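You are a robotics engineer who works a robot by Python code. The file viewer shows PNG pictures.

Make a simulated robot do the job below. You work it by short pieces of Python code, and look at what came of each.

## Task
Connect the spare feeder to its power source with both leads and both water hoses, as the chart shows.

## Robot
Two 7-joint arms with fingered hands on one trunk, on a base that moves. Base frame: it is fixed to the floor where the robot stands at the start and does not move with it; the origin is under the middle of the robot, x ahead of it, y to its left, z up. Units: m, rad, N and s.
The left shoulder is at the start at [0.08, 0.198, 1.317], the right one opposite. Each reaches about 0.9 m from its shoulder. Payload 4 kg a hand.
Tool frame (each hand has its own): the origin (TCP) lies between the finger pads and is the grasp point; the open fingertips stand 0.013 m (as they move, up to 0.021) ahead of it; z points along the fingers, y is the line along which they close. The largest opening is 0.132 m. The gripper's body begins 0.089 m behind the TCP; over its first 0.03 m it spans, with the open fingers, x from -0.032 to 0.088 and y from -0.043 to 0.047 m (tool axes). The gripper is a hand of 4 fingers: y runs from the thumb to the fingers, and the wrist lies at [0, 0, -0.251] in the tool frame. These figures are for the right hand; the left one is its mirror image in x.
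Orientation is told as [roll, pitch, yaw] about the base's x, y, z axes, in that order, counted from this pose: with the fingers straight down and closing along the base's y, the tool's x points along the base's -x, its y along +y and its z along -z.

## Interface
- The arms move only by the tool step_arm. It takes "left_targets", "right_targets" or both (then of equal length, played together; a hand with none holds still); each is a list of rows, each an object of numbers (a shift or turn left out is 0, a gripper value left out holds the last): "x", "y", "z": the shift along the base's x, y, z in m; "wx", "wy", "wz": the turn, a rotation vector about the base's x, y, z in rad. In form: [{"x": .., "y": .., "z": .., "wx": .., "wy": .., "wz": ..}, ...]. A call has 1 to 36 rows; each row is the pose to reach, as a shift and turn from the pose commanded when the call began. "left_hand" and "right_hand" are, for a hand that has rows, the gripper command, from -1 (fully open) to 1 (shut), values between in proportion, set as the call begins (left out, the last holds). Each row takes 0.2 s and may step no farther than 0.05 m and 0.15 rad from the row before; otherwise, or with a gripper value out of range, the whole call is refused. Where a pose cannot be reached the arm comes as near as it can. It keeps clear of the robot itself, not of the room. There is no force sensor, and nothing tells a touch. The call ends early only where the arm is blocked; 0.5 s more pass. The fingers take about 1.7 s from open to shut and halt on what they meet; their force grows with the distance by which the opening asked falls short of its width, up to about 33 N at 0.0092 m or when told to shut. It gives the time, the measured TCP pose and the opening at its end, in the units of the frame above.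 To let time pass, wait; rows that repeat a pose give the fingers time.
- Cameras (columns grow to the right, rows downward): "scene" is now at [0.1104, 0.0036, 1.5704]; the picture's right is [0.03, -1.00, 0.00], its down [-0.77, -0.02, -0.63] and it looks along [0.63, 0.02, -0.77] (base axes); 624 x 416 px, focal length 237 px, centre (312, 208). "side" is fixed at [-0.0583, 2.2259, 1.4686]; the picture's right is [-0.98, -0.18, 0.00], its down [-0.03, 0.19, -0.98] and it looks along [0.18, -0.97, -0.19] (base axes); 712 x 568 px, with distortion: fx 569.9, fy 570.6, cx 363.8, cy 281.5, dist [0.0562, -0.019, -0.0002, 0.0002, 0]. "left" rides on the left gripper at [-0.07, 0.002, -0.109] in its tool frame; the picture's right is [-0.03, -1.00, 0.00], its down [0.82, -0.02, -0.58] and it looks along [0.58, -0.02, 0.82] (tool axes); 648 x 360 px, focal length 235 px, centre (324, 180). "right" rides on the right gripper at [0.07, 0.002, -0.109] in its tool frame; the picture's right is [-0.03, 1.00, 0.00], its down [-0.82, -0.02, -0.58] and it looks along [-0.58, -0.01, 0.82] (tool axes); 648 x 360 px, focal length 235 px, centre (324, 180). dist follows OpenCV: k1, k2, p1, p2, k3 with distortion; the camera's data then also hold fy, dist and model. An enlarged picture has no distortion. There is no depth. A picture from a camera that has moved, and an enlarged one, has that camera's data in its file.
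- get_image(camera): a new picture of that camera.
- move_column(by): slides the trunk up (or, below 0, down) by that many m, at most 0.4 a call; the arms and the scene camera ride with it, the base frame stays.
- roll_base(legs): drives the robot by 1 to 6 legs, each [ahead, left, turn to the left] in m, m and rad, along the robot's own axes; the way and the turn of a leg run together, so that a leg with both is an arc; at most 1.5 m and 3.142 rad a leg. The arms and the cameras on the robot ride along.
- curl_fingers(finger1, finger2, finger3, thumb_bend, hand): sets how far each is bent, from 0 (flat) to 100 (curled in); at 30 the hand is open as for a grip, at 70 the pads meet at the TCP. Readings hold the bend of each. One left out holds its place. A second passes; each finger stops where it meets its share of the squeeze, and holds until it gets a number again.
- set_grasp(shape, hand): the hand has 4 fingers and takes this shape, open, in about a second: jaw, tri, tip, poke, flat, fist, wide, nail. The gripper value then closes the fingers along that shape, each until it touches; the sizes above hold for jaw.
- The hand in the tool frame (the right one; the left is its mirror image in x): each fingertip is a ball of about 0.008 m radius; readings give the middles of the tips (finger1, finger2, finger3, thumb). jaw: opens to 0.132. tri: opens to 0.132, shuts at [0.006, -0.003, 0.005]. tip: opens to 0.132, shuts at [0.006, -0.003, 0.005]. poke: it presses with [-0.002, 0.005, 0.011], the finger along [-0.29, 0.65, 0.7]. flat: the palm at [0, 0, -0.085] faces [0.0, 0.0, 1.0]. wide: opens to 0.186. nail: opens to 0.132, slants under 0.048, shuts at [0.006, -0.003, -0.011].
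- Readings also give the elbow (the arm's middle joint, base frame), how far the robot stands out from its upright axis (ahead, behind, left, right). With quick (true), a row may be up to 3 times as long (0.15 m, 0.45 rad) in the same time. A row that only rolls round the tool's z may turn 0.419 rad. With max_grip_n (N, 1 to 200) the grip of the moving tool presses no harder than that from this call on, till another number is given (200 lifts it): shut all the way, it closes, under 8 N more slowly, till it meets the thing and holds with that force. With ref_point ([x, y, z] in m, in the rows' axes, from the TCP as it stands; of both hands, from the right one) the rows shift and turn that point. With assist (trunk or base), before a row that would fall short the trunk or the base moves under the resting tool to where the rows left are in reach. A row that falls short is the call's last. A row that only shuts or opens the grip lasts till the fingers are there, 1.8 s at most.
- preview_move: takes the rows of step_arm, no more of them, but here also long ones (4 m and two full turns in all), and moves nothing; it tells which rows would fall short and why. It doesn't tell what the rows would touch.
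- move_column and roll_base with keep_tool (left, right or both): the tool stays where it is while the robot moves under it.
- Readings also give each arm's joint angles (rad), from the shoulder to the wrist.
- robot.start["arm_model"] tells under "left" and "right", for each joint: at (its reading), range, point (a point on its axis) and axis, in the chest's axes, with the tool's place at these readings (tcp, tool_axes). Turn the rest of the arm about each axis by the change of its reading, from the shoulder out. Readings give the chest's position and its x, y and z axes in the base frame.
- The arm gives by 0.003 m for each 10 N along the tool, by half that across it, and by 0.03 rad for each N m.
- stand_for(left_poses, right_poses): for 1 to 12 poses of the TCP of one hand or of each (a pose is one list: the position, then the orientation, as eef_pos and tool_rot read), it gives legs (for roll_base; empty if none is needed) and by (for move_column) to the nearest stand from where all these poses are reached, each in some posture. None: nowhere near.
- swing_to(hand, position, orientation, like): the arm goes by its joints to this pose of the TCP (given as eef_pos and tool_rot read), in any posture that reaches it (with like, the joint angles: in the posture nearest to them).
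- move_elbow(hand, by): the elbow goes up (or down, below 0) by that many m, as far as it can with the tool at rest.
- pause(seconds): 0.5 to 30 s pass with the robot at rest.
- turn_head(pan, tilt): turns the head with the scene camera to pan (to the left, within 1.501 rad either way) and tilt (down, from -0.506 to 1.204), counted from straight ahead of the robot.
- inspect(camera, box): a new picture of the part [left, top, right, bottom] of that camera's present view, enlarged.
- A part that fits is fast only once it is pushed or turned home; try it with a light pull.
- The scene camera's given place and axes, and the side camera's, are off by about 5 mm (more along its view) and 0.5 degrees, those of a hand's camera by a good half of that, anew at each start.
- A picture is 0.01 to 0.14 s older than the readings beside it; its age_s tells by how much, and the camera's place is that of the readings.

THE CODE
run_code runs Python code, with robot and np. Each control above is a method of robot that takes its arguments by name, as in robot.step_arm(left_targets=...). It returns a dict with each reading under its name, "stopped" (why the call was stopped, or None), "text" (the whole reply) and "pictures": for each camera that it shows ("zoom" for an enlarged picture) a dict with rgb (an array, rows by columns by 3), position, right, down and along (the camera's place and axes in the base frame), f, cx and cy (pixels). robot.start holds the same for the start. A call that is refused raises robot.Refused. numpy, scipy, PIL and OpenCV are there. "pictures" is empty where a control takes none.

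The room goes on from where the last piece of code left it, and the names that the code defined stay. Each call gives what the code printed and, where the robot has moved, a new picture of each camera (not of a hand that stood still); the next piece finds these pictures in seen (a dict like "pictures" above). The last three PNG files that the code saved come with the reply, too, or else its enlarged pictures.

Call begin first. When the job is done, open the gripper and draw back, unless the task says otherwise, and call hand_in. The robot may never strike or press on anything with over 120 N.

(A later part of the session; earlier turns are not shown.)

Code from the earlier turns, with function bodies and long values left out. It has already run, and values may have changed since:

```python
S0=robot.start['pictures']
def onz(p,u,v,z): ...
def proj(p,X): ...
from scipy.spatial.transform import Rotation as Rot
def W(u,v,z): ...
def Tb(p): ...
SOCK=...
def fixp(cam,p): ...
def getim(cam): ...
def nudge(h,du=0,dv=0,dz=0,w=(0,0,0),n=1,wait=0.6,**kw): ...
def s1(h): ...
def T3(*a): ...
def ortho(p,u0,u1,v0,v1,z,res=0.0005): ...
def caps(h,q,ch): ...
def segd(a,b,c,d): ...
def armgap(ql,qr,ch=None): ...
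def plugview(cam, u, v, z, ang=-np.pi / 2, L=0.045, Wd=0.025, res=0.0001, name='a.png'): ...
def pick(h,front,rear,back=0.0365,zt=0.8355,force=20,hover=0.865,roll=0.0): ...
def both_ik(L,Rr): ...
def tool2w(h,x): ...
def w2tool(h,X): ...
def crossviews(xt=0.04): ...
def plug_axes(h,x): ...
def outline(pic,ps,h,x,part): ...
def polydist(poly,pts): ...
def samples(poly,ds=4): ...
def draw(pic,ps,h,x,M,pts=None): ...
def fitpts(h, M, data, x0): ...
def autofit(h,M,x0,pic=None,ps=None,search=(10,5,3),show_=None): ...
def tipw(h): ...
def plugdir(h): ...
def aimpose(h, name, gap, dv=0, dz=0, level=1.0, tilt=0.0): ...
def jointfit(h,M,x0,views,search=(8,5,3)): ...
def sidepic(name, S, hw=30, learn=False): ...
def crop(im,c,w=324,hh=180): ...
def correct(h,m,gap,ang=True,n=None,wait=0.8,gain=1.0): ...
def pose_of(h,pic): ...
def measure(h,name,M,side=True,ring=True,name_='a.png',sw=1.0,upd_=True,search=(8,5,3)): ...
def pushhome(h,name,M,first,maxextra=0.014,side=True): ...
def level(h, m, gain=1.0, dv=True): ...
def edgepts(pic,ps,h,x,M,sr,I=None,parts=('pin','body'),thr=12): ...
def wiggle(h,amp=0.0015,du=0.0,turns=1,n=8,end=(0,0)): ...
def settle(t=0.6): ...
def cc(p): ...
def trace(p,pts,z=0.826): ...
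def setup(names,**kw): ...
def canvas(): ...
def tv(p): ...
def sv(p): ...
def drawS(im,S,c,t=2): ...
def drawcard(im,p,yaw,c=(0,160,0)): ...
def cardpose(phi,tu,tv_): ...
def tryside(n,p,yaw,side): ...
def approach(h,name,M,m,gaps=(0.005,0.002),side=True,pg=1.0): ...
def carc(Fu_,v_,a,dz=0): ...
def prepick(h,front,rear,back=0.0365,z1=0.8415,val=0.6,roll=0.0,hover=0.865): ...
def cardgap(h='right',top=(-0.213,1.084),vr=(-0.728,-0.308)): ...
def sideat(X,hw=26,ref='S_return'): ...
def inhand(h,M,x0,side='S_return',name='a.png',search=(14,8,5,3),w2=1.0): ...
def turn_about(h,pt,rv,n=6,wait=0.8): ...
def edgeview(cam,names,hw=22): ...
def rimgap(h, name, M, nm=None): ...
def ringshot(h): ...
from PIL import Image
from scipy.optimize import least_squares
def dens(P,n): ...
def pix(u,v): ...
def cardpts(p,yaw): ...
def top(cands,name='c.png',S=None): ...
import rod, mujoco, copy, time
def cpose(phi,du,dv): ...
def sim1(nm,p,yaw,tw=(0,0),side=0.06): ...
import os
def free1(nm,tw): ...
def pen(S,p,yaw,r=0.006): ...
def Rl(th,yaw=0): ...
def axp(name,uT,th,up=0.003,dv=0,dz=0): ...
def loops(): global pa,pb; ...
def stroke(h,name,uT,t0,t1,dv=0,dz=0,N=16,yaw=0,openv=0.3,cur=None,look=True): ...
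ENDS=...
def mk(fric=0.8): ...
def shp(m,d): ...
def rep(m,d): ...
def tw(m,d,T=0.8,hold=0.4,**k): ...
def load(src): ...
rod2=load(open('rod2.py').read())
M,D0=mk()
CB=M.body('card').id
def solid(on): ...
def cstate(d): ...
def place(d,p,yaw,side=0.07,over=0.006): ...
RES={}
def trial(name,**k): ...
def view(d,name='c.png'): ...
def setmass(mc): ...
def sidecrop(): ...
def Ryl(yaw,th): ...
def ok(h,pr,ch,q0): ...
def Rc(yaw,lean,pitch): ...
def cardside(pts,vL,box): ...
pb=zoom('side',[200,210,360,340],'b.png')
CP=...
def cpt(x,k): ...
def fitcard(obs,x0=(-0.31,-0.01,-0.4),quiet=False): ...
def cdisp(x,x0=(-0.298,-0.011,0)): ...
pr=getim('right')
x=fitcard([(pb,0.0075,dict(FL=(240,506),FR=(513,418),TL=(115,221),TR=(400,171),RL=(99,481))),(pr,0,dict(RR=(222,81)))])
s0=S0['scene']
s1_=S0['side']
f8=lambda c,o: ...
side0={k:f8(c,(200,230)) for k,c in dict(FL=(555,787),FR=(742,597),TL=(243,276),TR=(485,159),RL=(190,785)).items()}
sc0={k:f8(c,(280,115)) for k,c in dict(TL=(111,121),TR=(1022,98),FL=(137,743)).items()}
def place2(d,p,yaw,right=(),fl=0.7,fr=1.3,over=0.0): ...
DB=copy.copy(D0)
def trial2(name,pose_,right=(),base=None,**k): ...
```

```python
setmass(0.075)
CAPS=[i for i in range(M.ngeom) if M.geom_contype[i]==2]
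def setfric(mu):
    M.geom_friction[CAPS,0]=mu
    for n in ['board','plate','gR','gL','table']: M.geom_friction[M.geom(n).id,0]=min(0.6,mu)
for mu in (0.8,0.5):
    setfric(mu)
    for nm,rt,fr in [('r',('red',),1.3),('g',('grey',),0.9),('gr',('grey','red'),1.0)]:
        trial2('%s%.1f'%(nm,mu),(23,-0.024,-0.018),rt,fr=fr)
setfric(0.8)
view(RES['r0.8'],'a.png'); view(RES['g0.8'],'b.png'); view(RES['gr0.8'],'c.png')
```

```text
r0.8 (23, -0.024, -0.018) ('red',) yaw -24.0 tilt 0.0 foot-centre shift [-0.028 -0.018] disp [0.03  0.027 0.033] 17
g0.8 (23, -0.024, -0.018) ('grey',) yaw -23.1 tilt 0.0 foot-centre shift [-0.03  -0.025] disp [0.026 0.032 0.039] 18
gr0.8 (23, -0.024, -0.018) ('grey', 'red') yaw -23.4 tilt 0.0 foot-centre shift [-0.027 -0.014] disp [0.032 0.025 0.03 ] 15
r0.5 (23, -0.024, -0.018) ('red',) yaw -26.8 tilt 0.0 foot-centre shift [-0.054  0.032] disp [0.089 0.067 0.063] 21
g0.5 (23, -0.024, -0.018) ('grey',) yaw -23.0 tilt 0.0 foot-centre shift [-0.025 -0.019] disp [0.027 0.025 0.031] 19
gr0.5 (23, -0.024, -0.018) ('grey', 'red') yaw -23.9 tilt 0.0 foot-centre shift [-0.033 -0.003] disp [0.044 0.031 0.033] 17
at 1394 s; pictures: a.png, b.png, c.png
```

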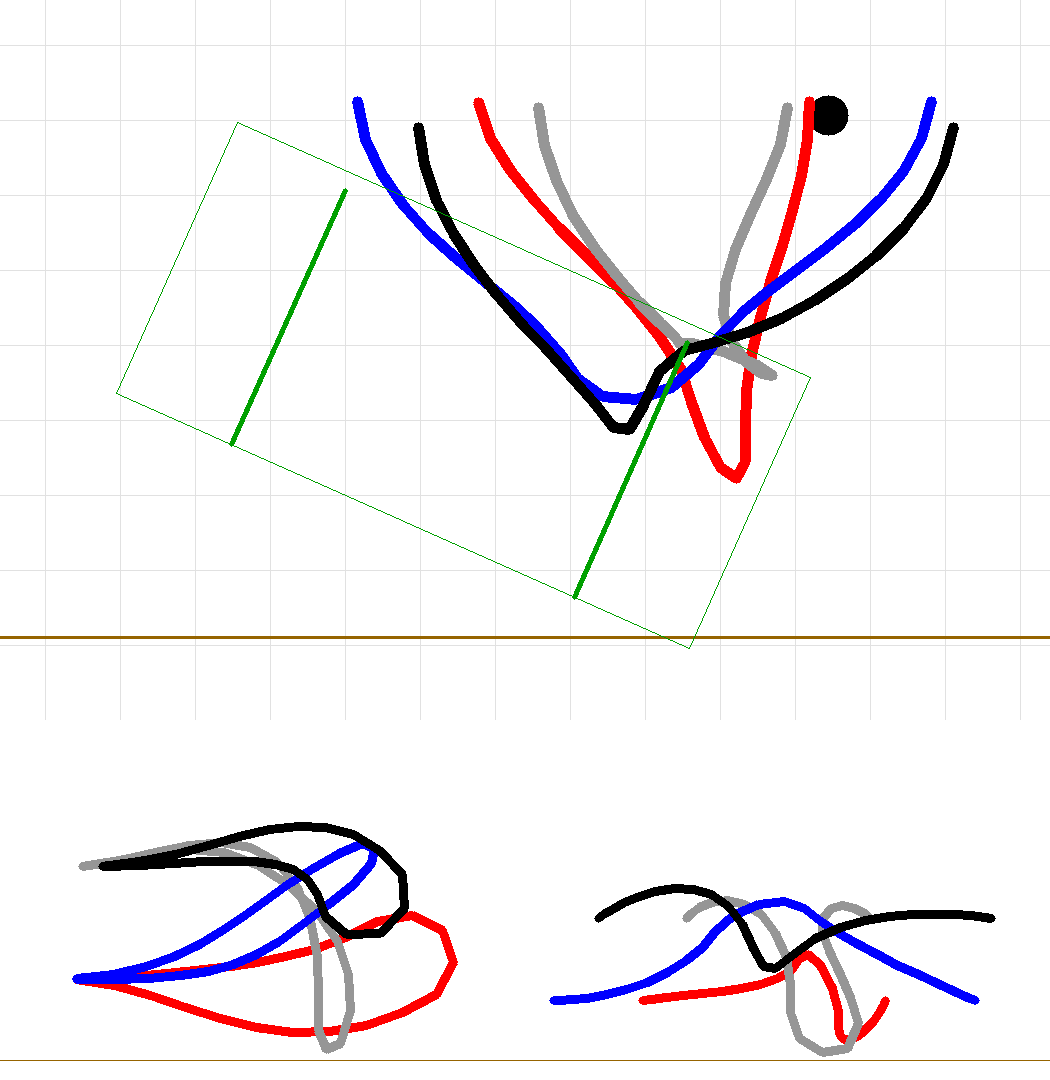

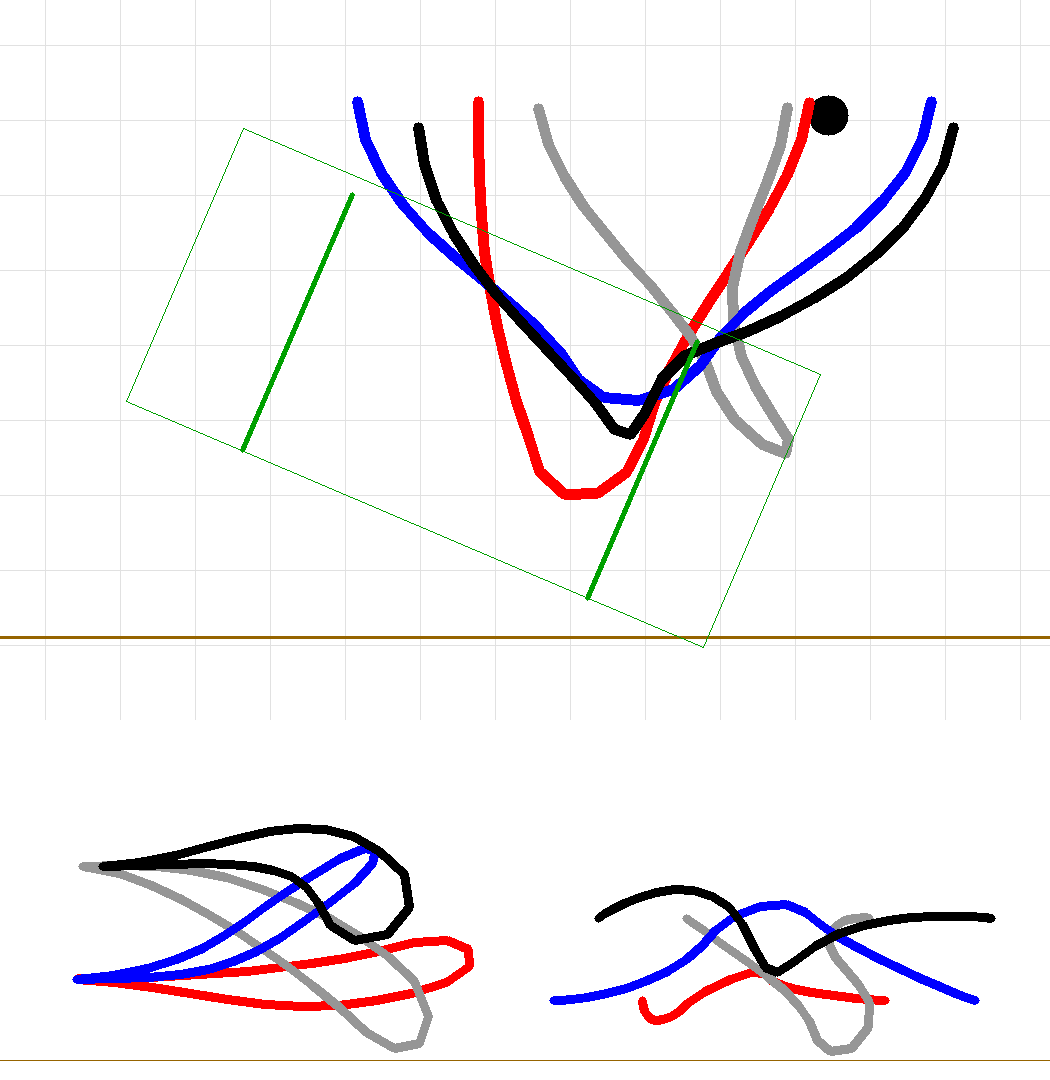

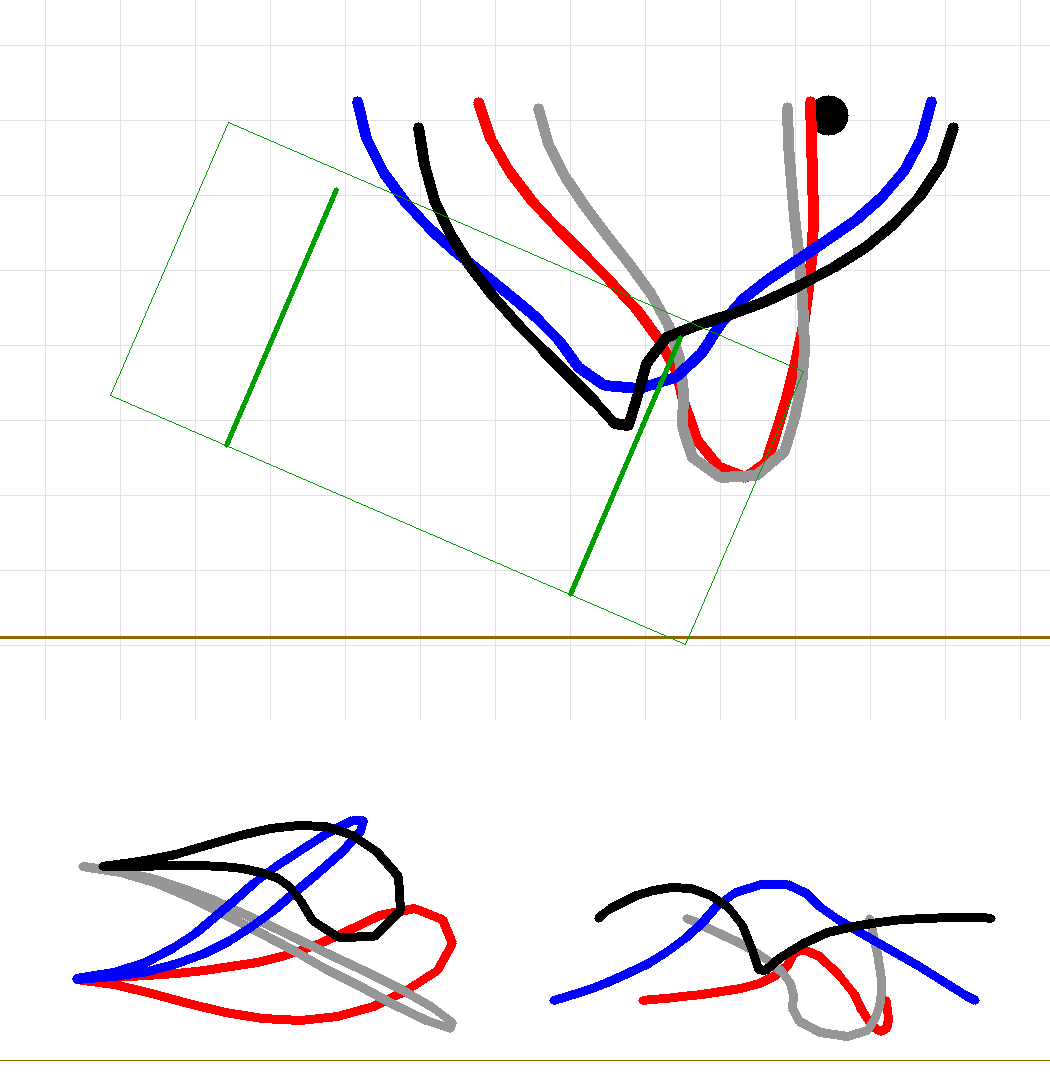

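```python
setmass(0.08); setfric(0.8)
HI=rod2.mid(M,'hand'); EQ=M.equality('hold').id
def cardnow(d):
    R=d.xmat[CB].reshape(3,3); return d.xpos[CB].copy(),np.arctan2(R[1,0],R[0,0])
def takecard(d):
    d.mocap_pos[HI]=d.xpos[CB]+[0,0,0.0003]; d.mocap_quat[HI]=d.xquat[CB]; d.eq_active[EQ]=1
class Pin:
    def __init__(s,d,nm,i):
        s.b=[M.body(f'{nm}{i}').id,M.body(f'{nm}{i+1}').id]; s.t=np.array([d.xipos[b].copy() for b in s.b]); s.prev=s.t.copy(); s.g=1.0
    def app(s,d):
        for k,b in enumerate(s.b):
            v=(d.xipos[b]-s.prev[k])/0.001; s.prev[k]=d.xipos[b]
            d.xfrc_applied[b,:3]=s.g*np.clip(400*(s.t[k]-d.xipos[b])-0.5*v,-8,8)
def run(d,T,pin=None,pt=None,dirn=None,card=None,gain=None):
    K=int(T*1000)
    if pin is not None and pt is not None:
        t0=pin.t.copy(); L=np.linalg.norm(t0[1]-t0[0]); c0=t0.mean(0); e0=(t0[1]-t0[0])/L; e1=np.array(dirn)/np.linalg.norm(dirn)
    if card is not None:
        p0=d.mocap_pos[HI].copy(); y0=2*np.arctan2(d.mocap_quat[HI][3],d.mocap_quat[HI][0])
    for k in range(1,K+1):
        a=k/K
        if pin is not None:
            if pt is not None:
                c=c0+(np.array(pt)-c0)*a; e=e0+(e1-e0)*a; e/=np.linalg.norm(e); pin.t=np.array([c-e*L/2,c+e*L/2])
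            if gain is not None: pin.g=1+(gain-1)*a
            pin.app(d)
        if card is not None:
            d.mocap_pos[HI]=p0+(np.r_[card[0][:2],0.0003]-p0)*a; y=y0+(card[1]-y0)*a; d.mocap_quat[HI]=[np.cos(y/2),0,0,np.sin(y/2)]
        mujoco.mj_step(M,d)
def nl(y): return np.array([np.cos(y),np.sin(y),0]),np.array([-np.sin(y),np.cos(y),0])
def V1(fwd=0.065,pt=(-0.15,-0.19,0.09),dirn=(-0.5,-0.85,-0.2),pose_=(24,-0.024,-0.022),snap=None,via=None):
    d=copy.copy(RES['m0.085']); takecard(d); p0,y0=cardnow(d); n,l=nl(y0)
    run(d,0.3,card=(p0-n*fwd,y0))
    pin=Pin(d,'grey',4); print('pinch at',np.round(pin.t.mean(0),3))
    if via is not None: run(d,0.5,pin,*via)
    run(d,0.6,pin,pt,dirn); run(d,0.2,pin)
    if snap: view(d,snap[0])
    p1,y1,_=cpose(*pose_); n,l=nl(y1)
    run(d,0.4,pin,card=(p1-l*0.035-n*0.005,y1)); run(d,0.3,pin,card=(p1,y1))
    if snap: view(d,snap[1])
    run(d,0.4,pin,gain=0); run(d,0.3); d.eq_active[EQ]=0; run(d,0.9)
    if snap: view(d,snap[2])
    print(cstate(d)); return d
dV1=V1(snap=['a.png','b.png','c.png'])
```

```text
pinch at [-0.161 -0.09   0.09 ]
yaw -27.5 tilt 0.0 foot-centre shift [-0.041 -0.049] disp [0.03  0.054 0.064]
at 1394 s; pictures: a.png, b.png, c.png
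```

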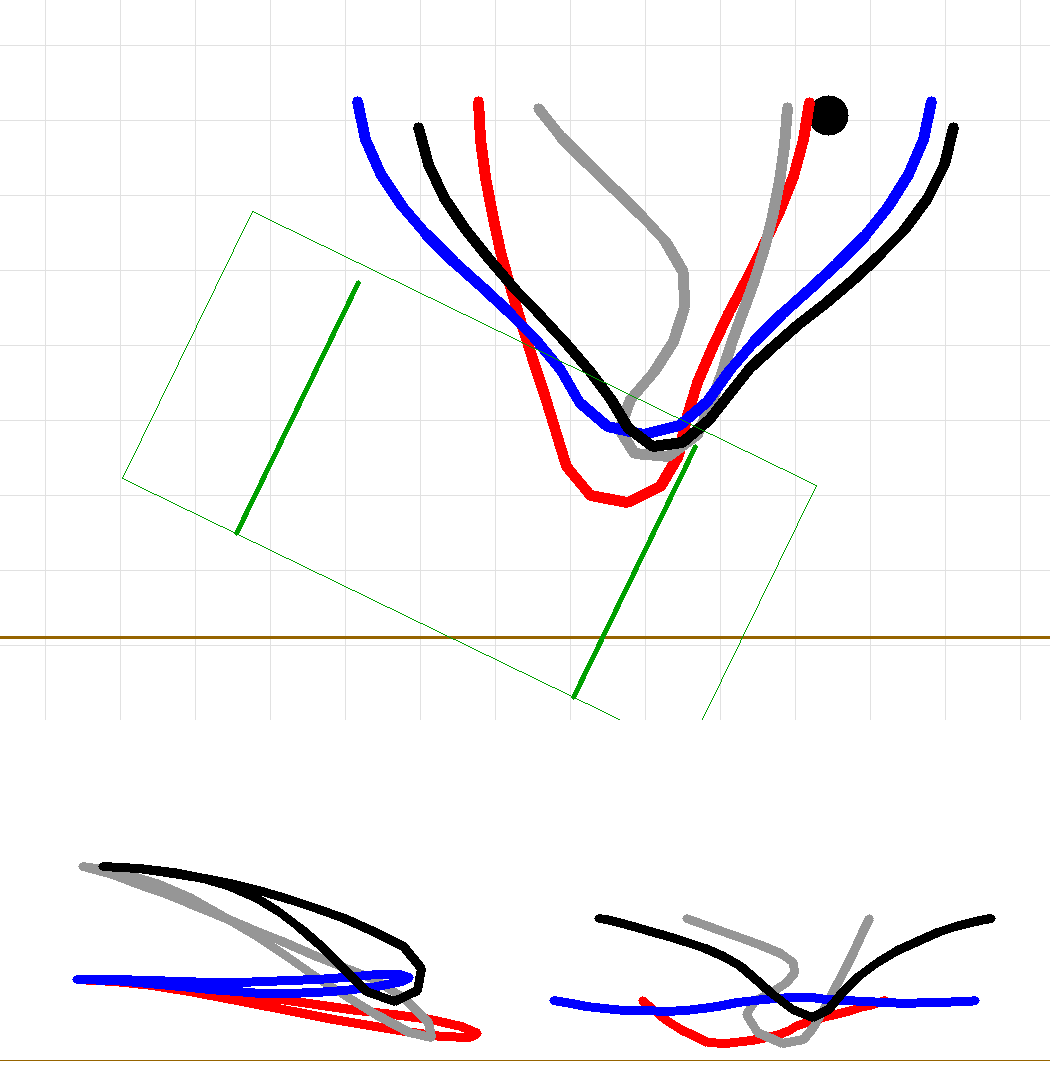

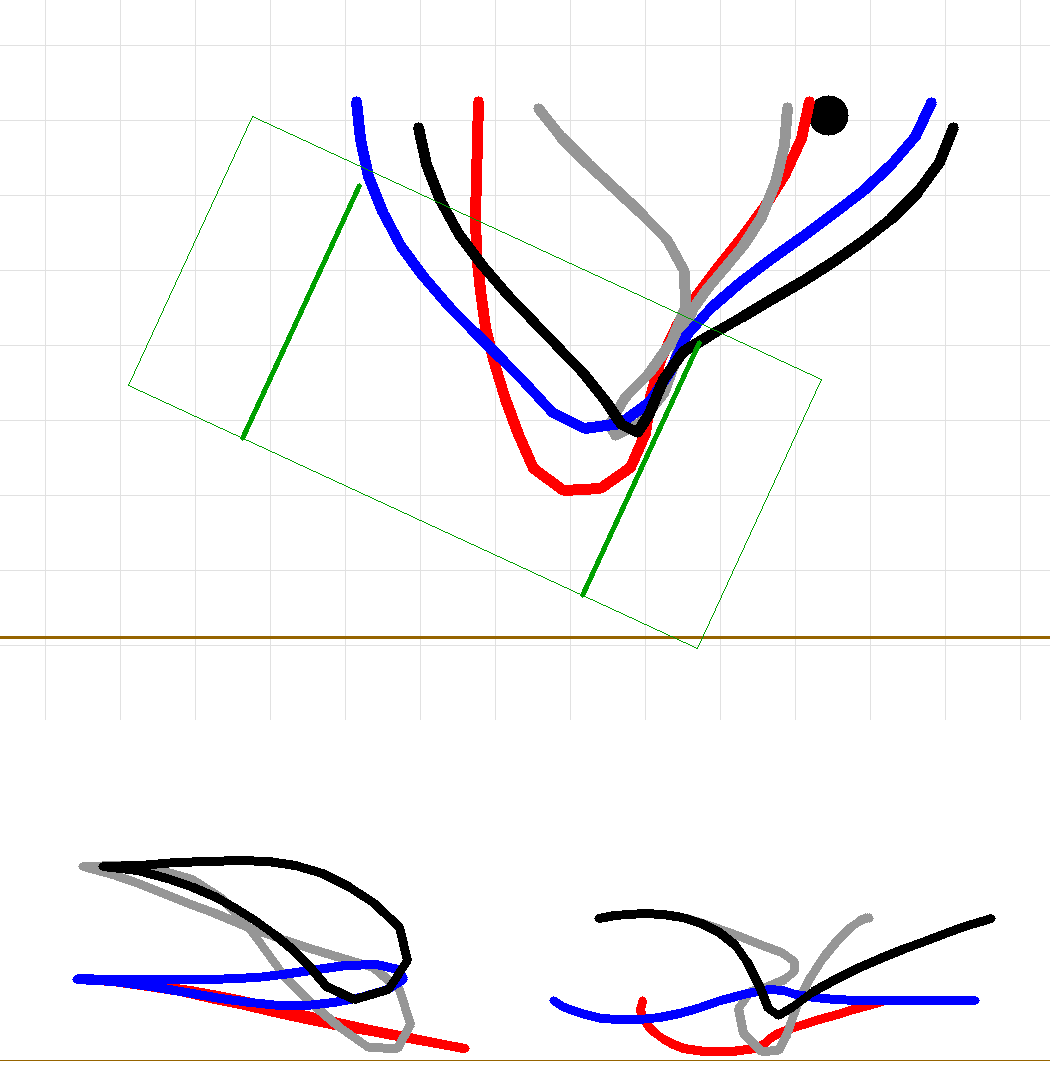

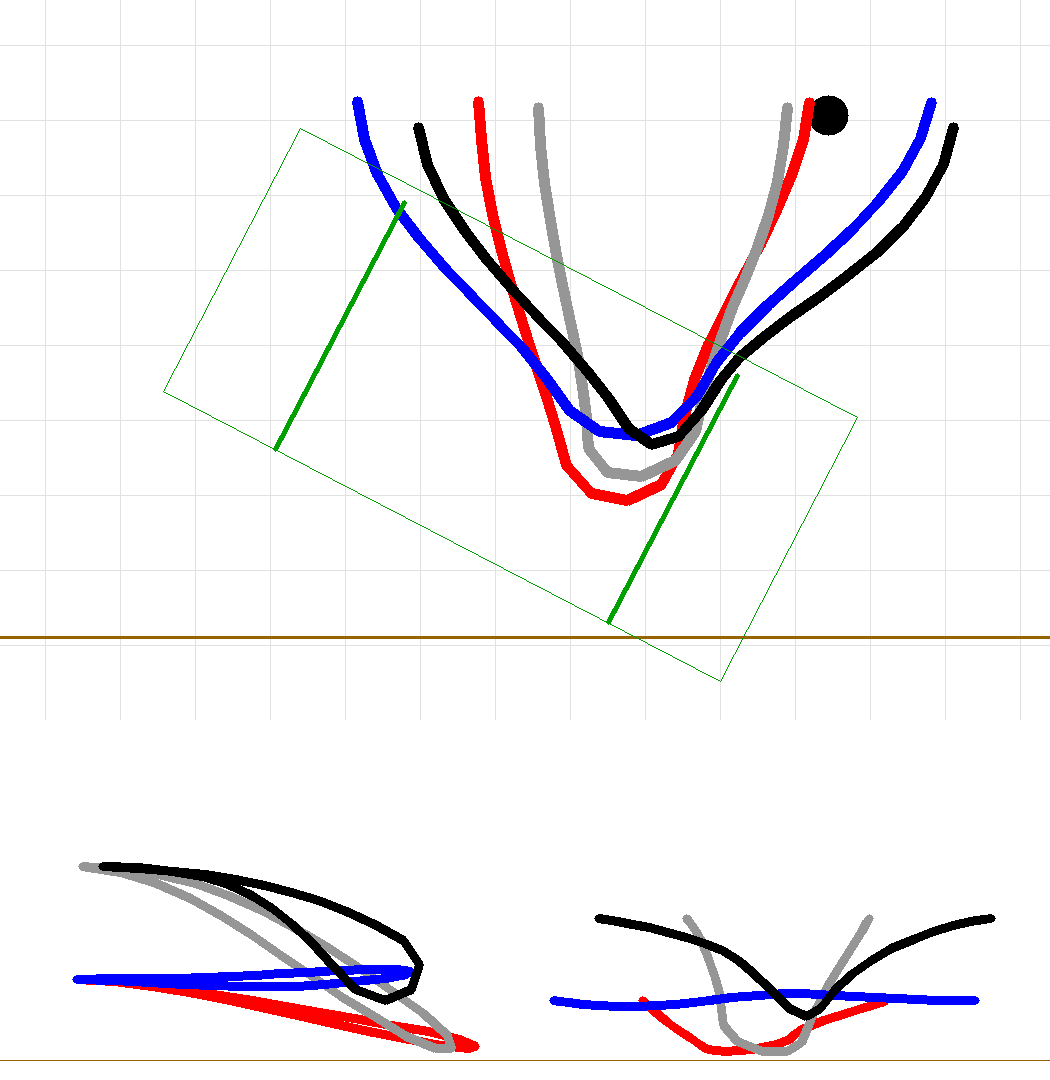

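```python
src=open('rod2.py').read()
half=lambda nm,s:f'<body name="{nm}" mocap="true" pos="-3 {s} 1">'+''.join(f'<geom type="capsule" size="0.008" fromto="{x} {s*0.0079} 0 {x} {s*0.036} 0.028" contype="0" conaffinity="2" friction="1.0"/><geom type="capsule" size="0.01" fromto="{x} {s*0.036} 0.028 {x} {s*0.034} 0.09" contype="0" conaffinity="2" friction="1.0"/>' for x in (-0.018,0.018))+f'<geom type="box" size="0.035 0.04 0.02" pos="0 0 0.11" contype="0" conaffinity="2"/></body>'
src3=src.replace('{cardx}{b}</worldbody>','{cardx}{b}'+half('fA',1)+half('fB',-1)+'</worldbody>')
rod2=load(src3)
M,D0=mk(); CB=M.body('card').id; HI=rod2.mid(M,'hand'); EQ=M.equality('hold').id; CAPS=[i for i in range(M.ngeom) if M.geom_contype[i]==2]
FA,FB=rod2.mid(M,'fA'),rod2.mid(M,'fB')
setmass(0.08); solid(False); DB=copy.copy(D0); tw(M,DB,black=(0,190))
trial2('cur',(25,-0.024,-0.032))
class Hand:
    def __init__(s,d,p,yaw,op): s.p=np.array(p,float); s.e=np.array([yaw,0,0.]); s.op=op; s.app(d)
    def app(s,d):
        R=Rot.from_euler('ZYX',[s.e[0],s.e[2],s.e[1]],degrees=True); y=R.as_matrix()[:,1]
        d.mocap_pos[FA]=s.p+y*s.op/2; d.mocap_pos[FB]=s.p-y*s.op/2; d.mocap_quat[FA]=d.mocap_quat[FB]=rod2.q(R)
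    def go(s,d,T,p=None,e=None,op=None):
        p0,e0,o0=s.p.copy(),s.e.copy(),s.op; K=int(T*1000)
        for k in range(1,K+1):
            a=k/K
            if p is not None: s.p=p0+(np.array(p)-p0)*a
            if e is not None: s.e=e0+(np.array(e)-e0)*a
            if op is not None: s.op=o0+(op-o0)*a
            s.app(d); mujoco.mj_step(M,d)
d=copy.copy(RES['cur']); S=shp(M,d); print(np.round(S['grey'][17:22],3),np.round(S['red'][17:22],3),np.round(S['blue'][17:21],3))
g=S['grey'][20]
h=Hand(d,g+[0,0,0.1],-18,0.03); h.go(d,0.2,p=g+[0,0,-0.016]); h.go(d,0.15,op=0)
h.go(d,0.9,p=(-0.12,-0.19,0.33)); h.go(d,0.2); view(d,'a.png'); dUp=copy.copy(d); hUp=copy.copy(h)
h.go(d,0.5,p=(-0.15,-0.33,0.22),e=(0,10,0)); h.go(d,0.5,p=(-0.235,-0.33,0.10),e=(10,15,0)); h.go(d,0.2); view(d,'b.png'); dR=copy.copy(d); hR=copy.copy(h)
print(cstate(d))
```

```text
cur (25, -0.024, -0.032) () yaw -25.8 tilt 0.0 foot-centre shift [-0.034 -0.051] disp [0.025 0.051 0.061] 21
[[-0.196 -0.197  0.058]
 [-0.175 -0.204  0.071]
 [-0.155 -0.213  0.083]
 [-0.134 -0.221  0.095]
 [-0.113 -0.229  0.107]] [[-0.199 -0.188  0.042]
 [-0.176 -0.199  0.044]
 [-0.154 -0.212  0.047]
 [-0.132 -0.224  0.049]
 [-0.11  -0.236  0.05 ]] [[-0.171 -0.229  0.06 ]
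 [-0.155 -0.249  0.057]
 [-0.139 -0.269  0.055]
 [-0.123 -0.288  0.054]]
yaw -25.8 tilt 0.0 foot-centre shift [-0.036 -0.055] disp [0.028 0.056 0.066]
at 1394 s; pictures: a.png, b.png
```

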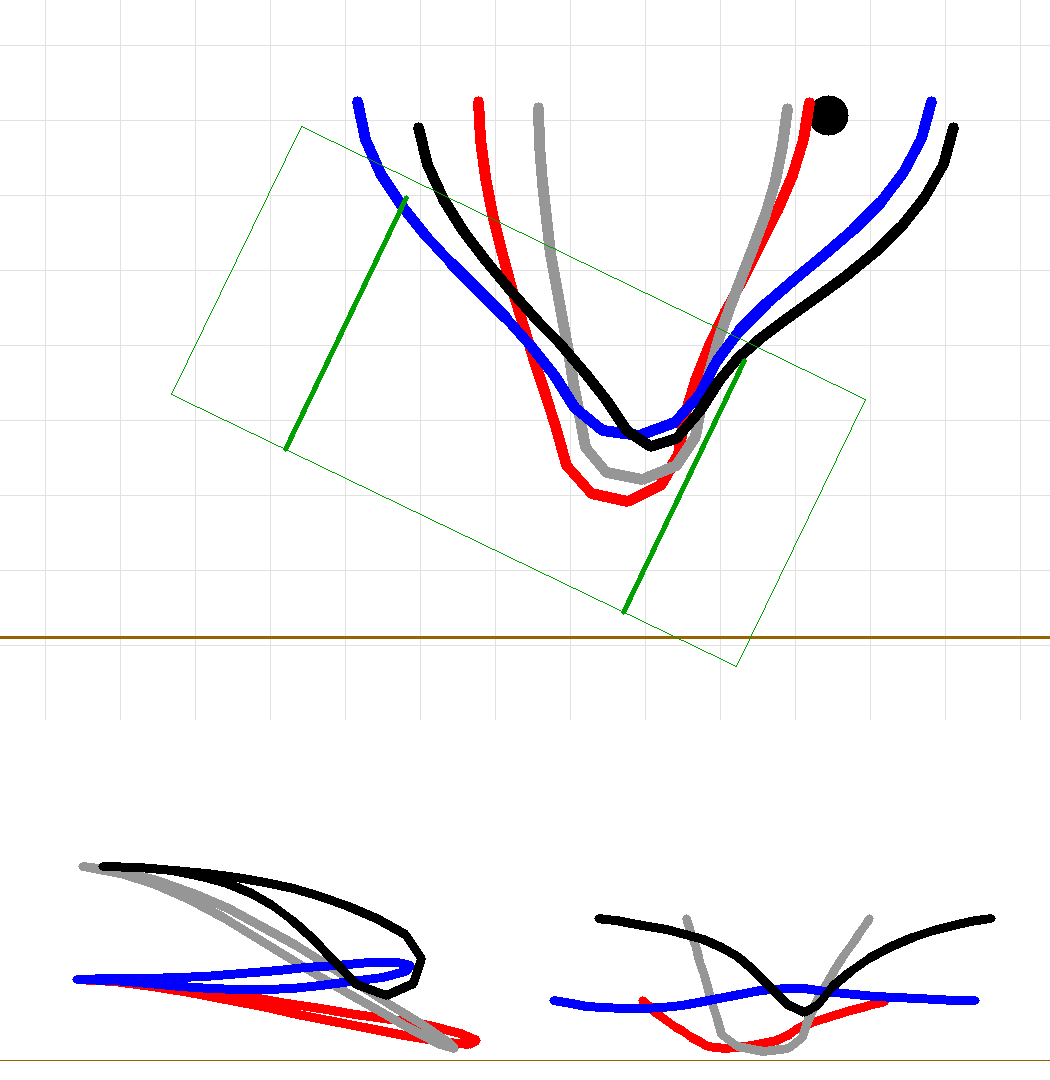

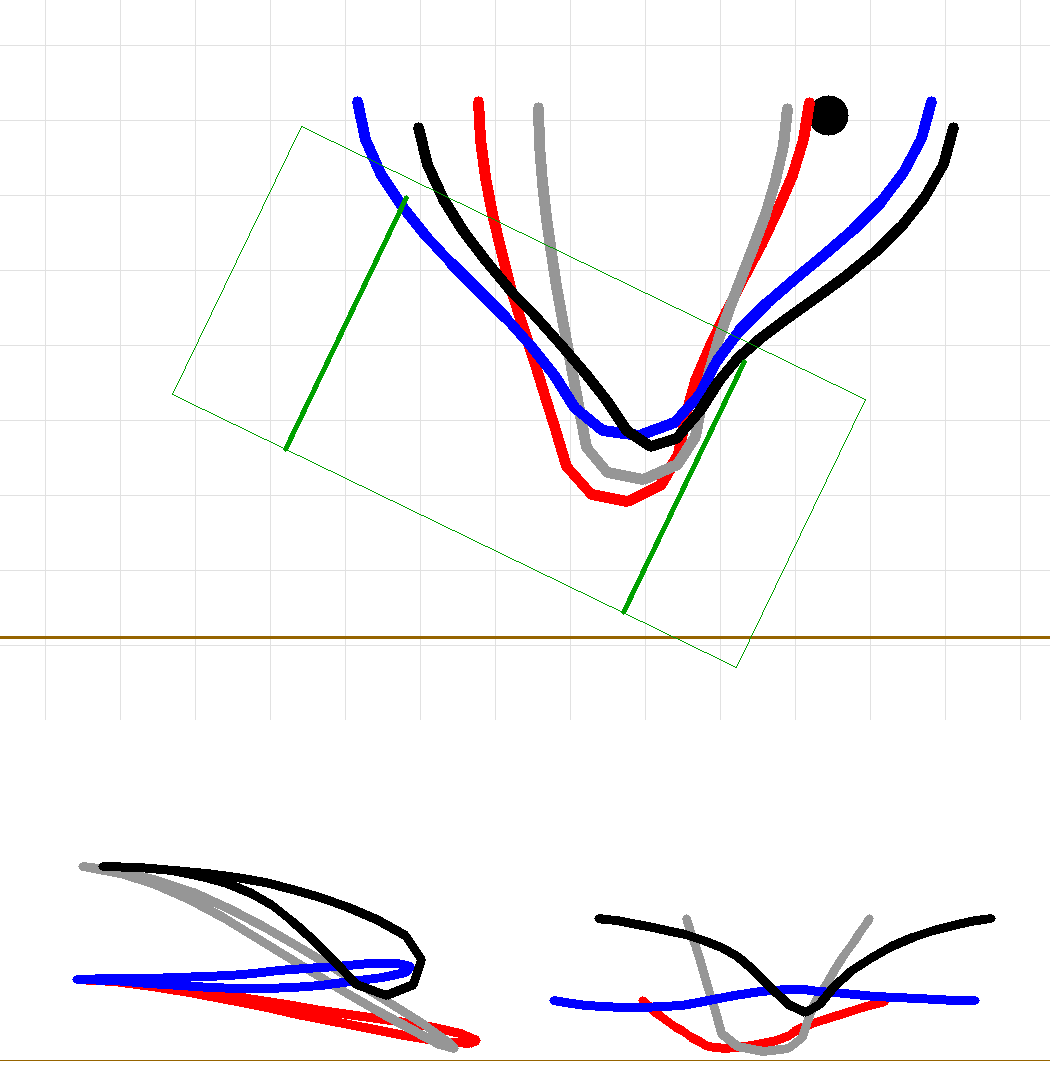

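```python
for i in range(M.ngeom):
    if M.geom_bodyid[i] in (M.body('fA').id,M.body('fB').id): M.geom_solimp[i,:3]=[0.99,0.999,0.001]; M.geom_solref[i]=[0.002,1]; M.geom_priority[i]=1
d=copy.copy(RES['cur'])
h=Hand(d,g+[0,0,0.1],-18,0.03); h.go(d,0.2,p=g+[0,0,-0.018]); h.go(d,0.15,op=-0.016)
h.go(d,1.2,p=(-0.12,-0.19,0.33)); h.go(d,0.2); view(d,'a.png'); dUp=copy.copy(d); hUp=copy.copy(h)
h.go(d,0.6,p=(-0.15,-0.33,0.22),e=(0,10,0)); h.go(d,0.6,p=(-0.235,-0.33,0.10),e=(10,15,0)); h.go(d,0.2); view(d,'b.png'); dR=copy.copy(d); hR=copy.copy(h)
print(cstate(d))
```

```text
yaw -28.6 tilt 0.0 foot-centre shift [-0.046 -0.063] disp [0.038 0.067 0.078]
at 1394 s; pictures: a.png, b.png
```

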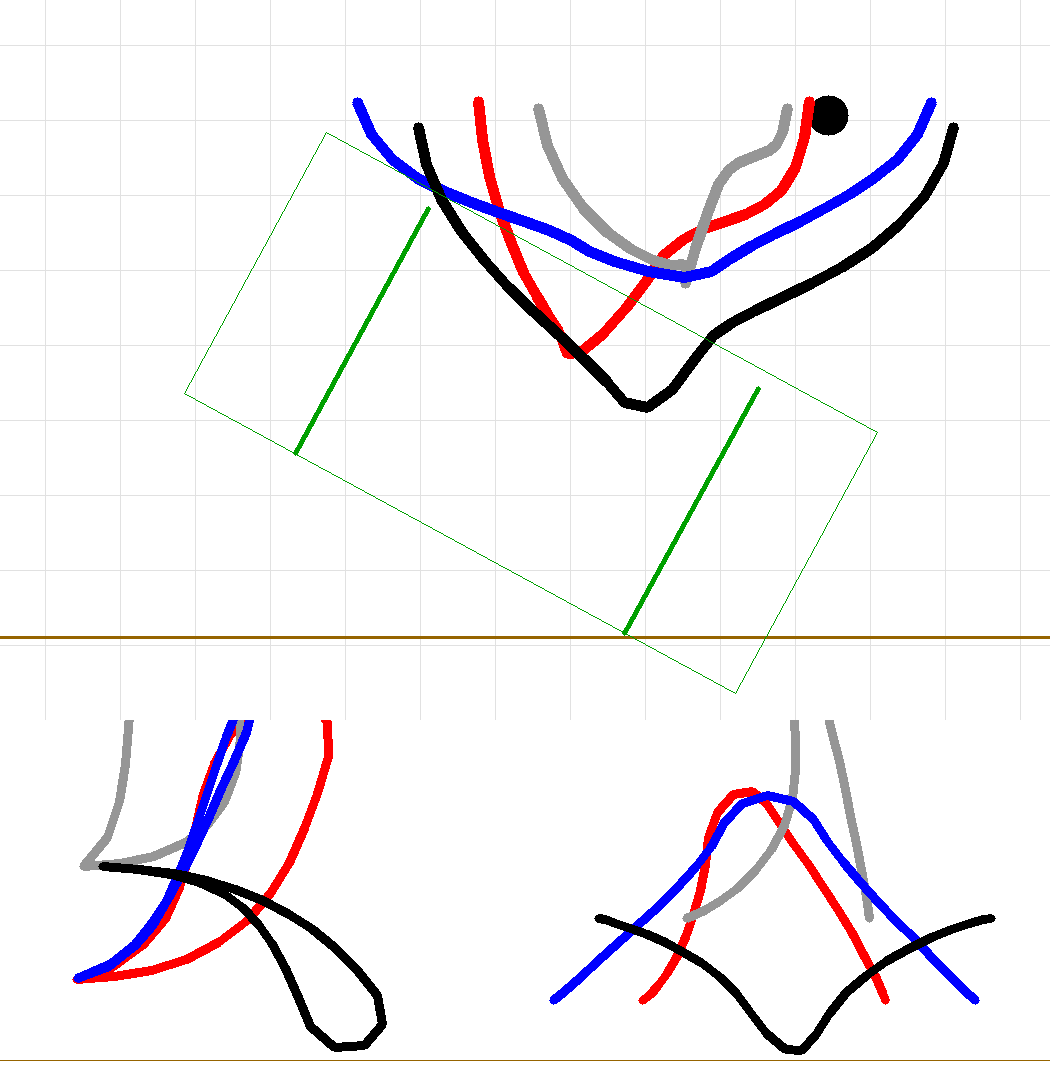

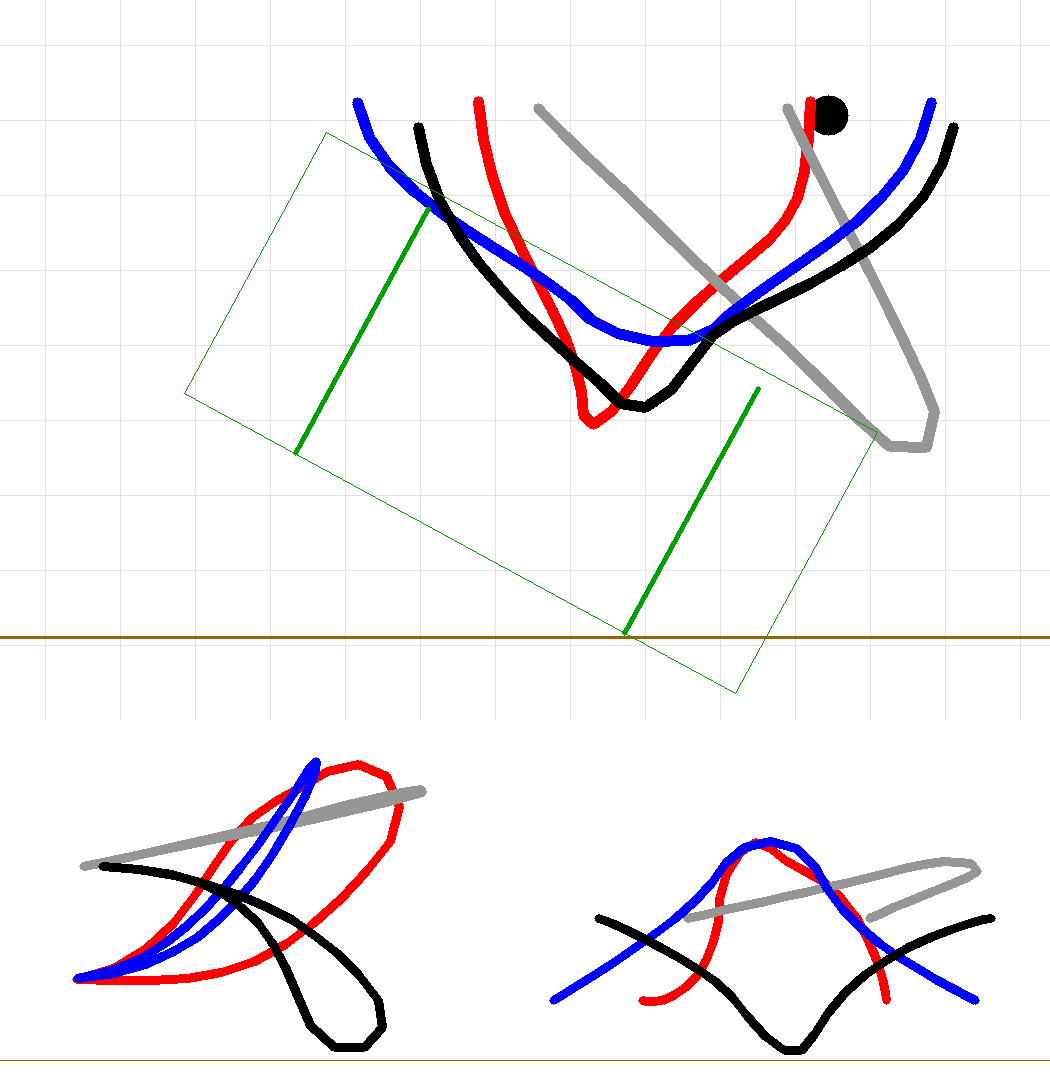

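```python
def gpose(gu,gv,phi):
    y=-np.radians(phi); n,l=nl(y); return np.array([gu,gv,0])-0.186*n+0.125*l,y
def gend(d):
    p_,y=cardnow(d); n,l=nl(y); return np.round(p_+0.186*n-0.125*l,3)[:2]
def view2(ds,name):
    ims=[]
    for d_ in ds:
        view(d_,'t2.png'); ims.append(np.array(Image.open('t2.png').resize((630,648),Image.LANCZOS))); os.remove('t2.png')
    Image.fromarray(np.hstack(ims)).save(name)
d=copy.copy(RES['cur']); takecard(d); print(gend(d))
run(d,0.4,card=gpose(-0.245,-0.215,5))
S=shp(M,d); print(np.round(S['blue'][17:21],3),np.round(S['black'][17:21],3))
h=Hand(d,(-0.145,-0.282,0.16),-45,0.05); h.go(d,0.25,p=(-0.145,-0.282,0.03)); h.go(d,0.15,op=-0.016)
h.go(d,0.8,p=(-0.14,-0.235,0.15),e=(-55,8,10)); h.go(d,0.2); d1=copy.copy(d); h1=copy.copy(h)
run(d,0.3,card=gpose(-0.262,-0.19,0)); run(d,0.5,card=gpose(-0.262,-0.12,0)); d2=copy.copy(d)
run(d,0.5,card=gpose(-0.285,-0.10,0)); run(d,0.2); d3=copy.copy(d)
run(d,0.3,card=gpose(-0.275,-0.07,0)); d4=copy.copy(d)
view2([d1,d2],'a.png'); view2([d3,d4],'b.png')
```

```text
[-0.209 -0.212]
[[-0.177 -0.237  0.058]
 [-0.16  -0.256  0.057]
 [-0.143 -0.275  0.056]
 [-0.126 -0.293  0.055]] [[-0.185 -0.249  0.092]
 [-0.171 -0.268  0.102]
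 [-0.156 -0.287  0.111]
 [-0.14  -0.305  0.118]]
at 1394 s; pictures: a.png, b.png
```

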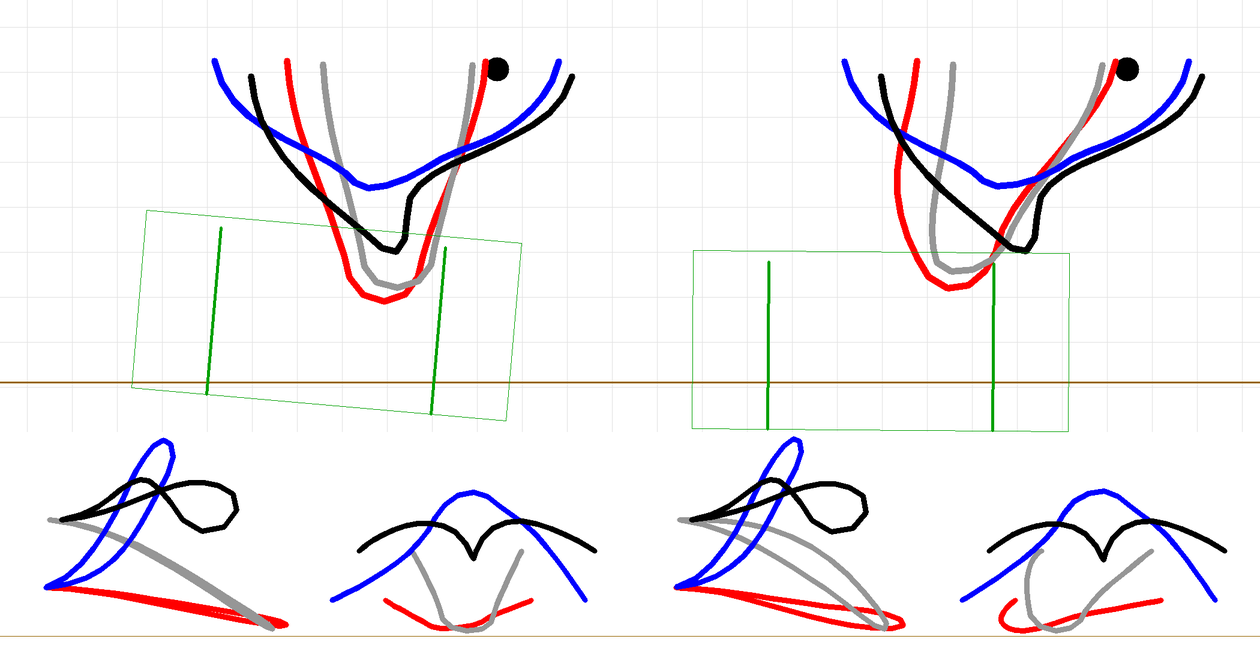

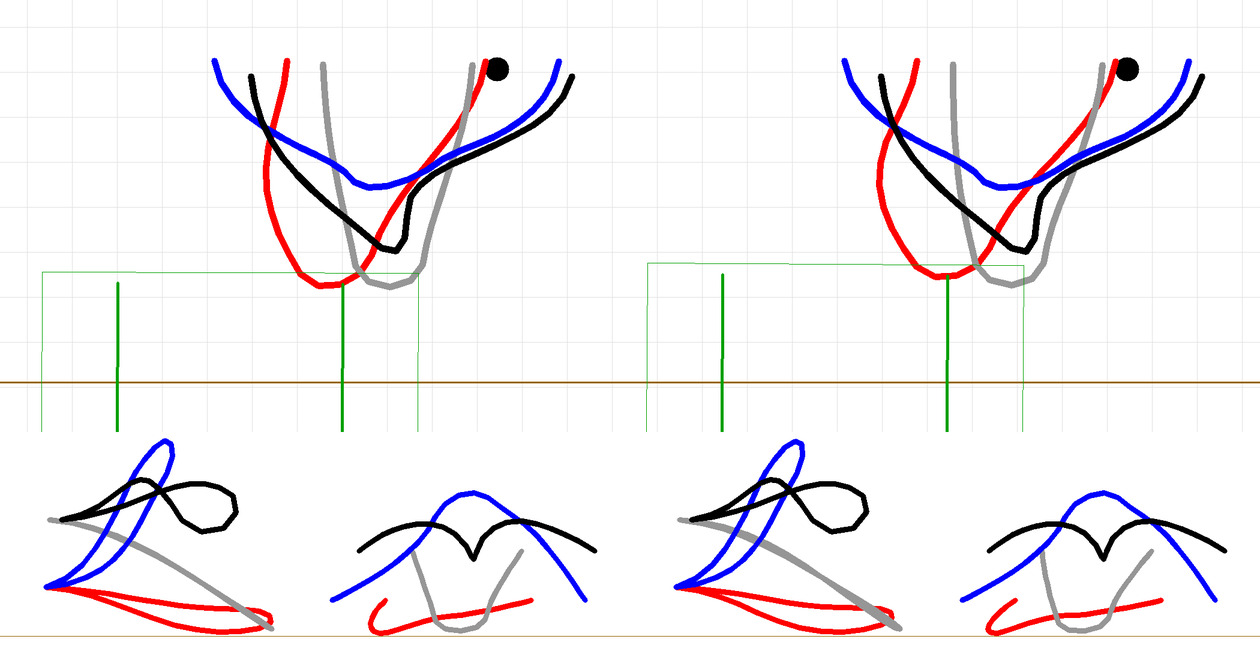

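```python
d=copy.copy(d2); h=copy.copy(h1)
def tips(d):
    p_,y=cardnow(d); n,l=nl(y); o={}
    for nm,S in shp(M,d).items():
        a=(S-p_)@n; k=np.argmin(a); o[nm]=(round(a[k],3),round((S[k]-p_)@l+0.125,3),round(S[k,2],3))
    return {k:tuple(map(float,v)) for k,v in o.items()}
for gu,gv in [(-0.268,-0.115),(-0.274,-0.11),(-0.278,-0.105)]:
    run(d,0.15,card=gpose(gu,gv,0)); run(d,0.25); print(gu,gv,tips(d))
d5=copy.copy(d)
run(d,0.3,card=gpose(-0.262,-0.122,0)); print(tips(d)); run(d,0.3,card=gpose(-0.235,-0.14,5)); d6=copy.copy(d); print(tips(d),rod2.cardforce(M,d)[0])
pf,yf,_=cpose(23,-0.024,-0.018)
run(d,0.5,card=(pf,yf)); run(d,0.1); d7=copy.copy(d); print(tips(d),gend(d))
h.go(d,0.4,p=(-0.15,-0.235,0.11),e=(-50,8,10)); h.go(d,0.25,op=0.07); h.go(d,0.3,p=(-0.13,-0.26,0.25)); d8=copy.copy(d)
d.eq_active[EQ]=0; run(d,1.0); print(cstate(d),tips(d))
view2([d5,d6],'a.png'); view2([d7,d],'b.png')
```

```text
-0.268 -0.115 {'red': (0.167, 0.046, 0.013), 'grey': (0.183, 0.037, 0.014), 'blue': (0.278, -0.011, 0.204), 'black': (0.206, -0.044, 0.137)}
-0.274 -0.11 {'red': (0.173, 0.04, 0.014), 'grey': (0.188, 0.029, 0.014), 'blue': (0.284, -0.017, 0.204), 'black': (0.212, -0.049, 0.137)}
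-0.278 -0.105 {'red': (0.177, 0.035, 0.015), 'grey': (0.189, -0.011, 0.007), 'blue': (0.288, -0.022, 0.202), 'black': (0.216, -0.054, 0.137)}
{'red': (0.162, 0.046, 0.015), 'grey': (0.188, -0.012, 0.007), 'blue': (0.275, -0.006, 0.205), 'black': (0.201, -0.038, 0.138)}
{'red': (0.127, 0.052, 0.01), 'grey': (0.188, -0.037, 0.013), 'blue': (0.247, 0.017, 0.205), 'black': (0.176, -0.021, 0.138)} [-3.588   0.818   1.5858]
{'red': (0.057, 0.041, 0.008), 'grey': (0.164, 0.035, 0.083), 'blue': (0.178, 0.05, 0.198), 'black': (0.149, 0.005, 0.157)} [-0.194 -0.179]
yaw -25.7 tilt 0.0 foot-centre shift [-0.037 -0.02 ] disp [0.035 0.036 0.042] {'red': (0.07, 0.042, 0.007), 'grey': (0.173, 0.044, 0.074), 'blue': (0.175, 0.052, 0.178), 'black': (0.145, -0.013, 0.137)}
at 1394 s; pictures: a.png, b.png
```

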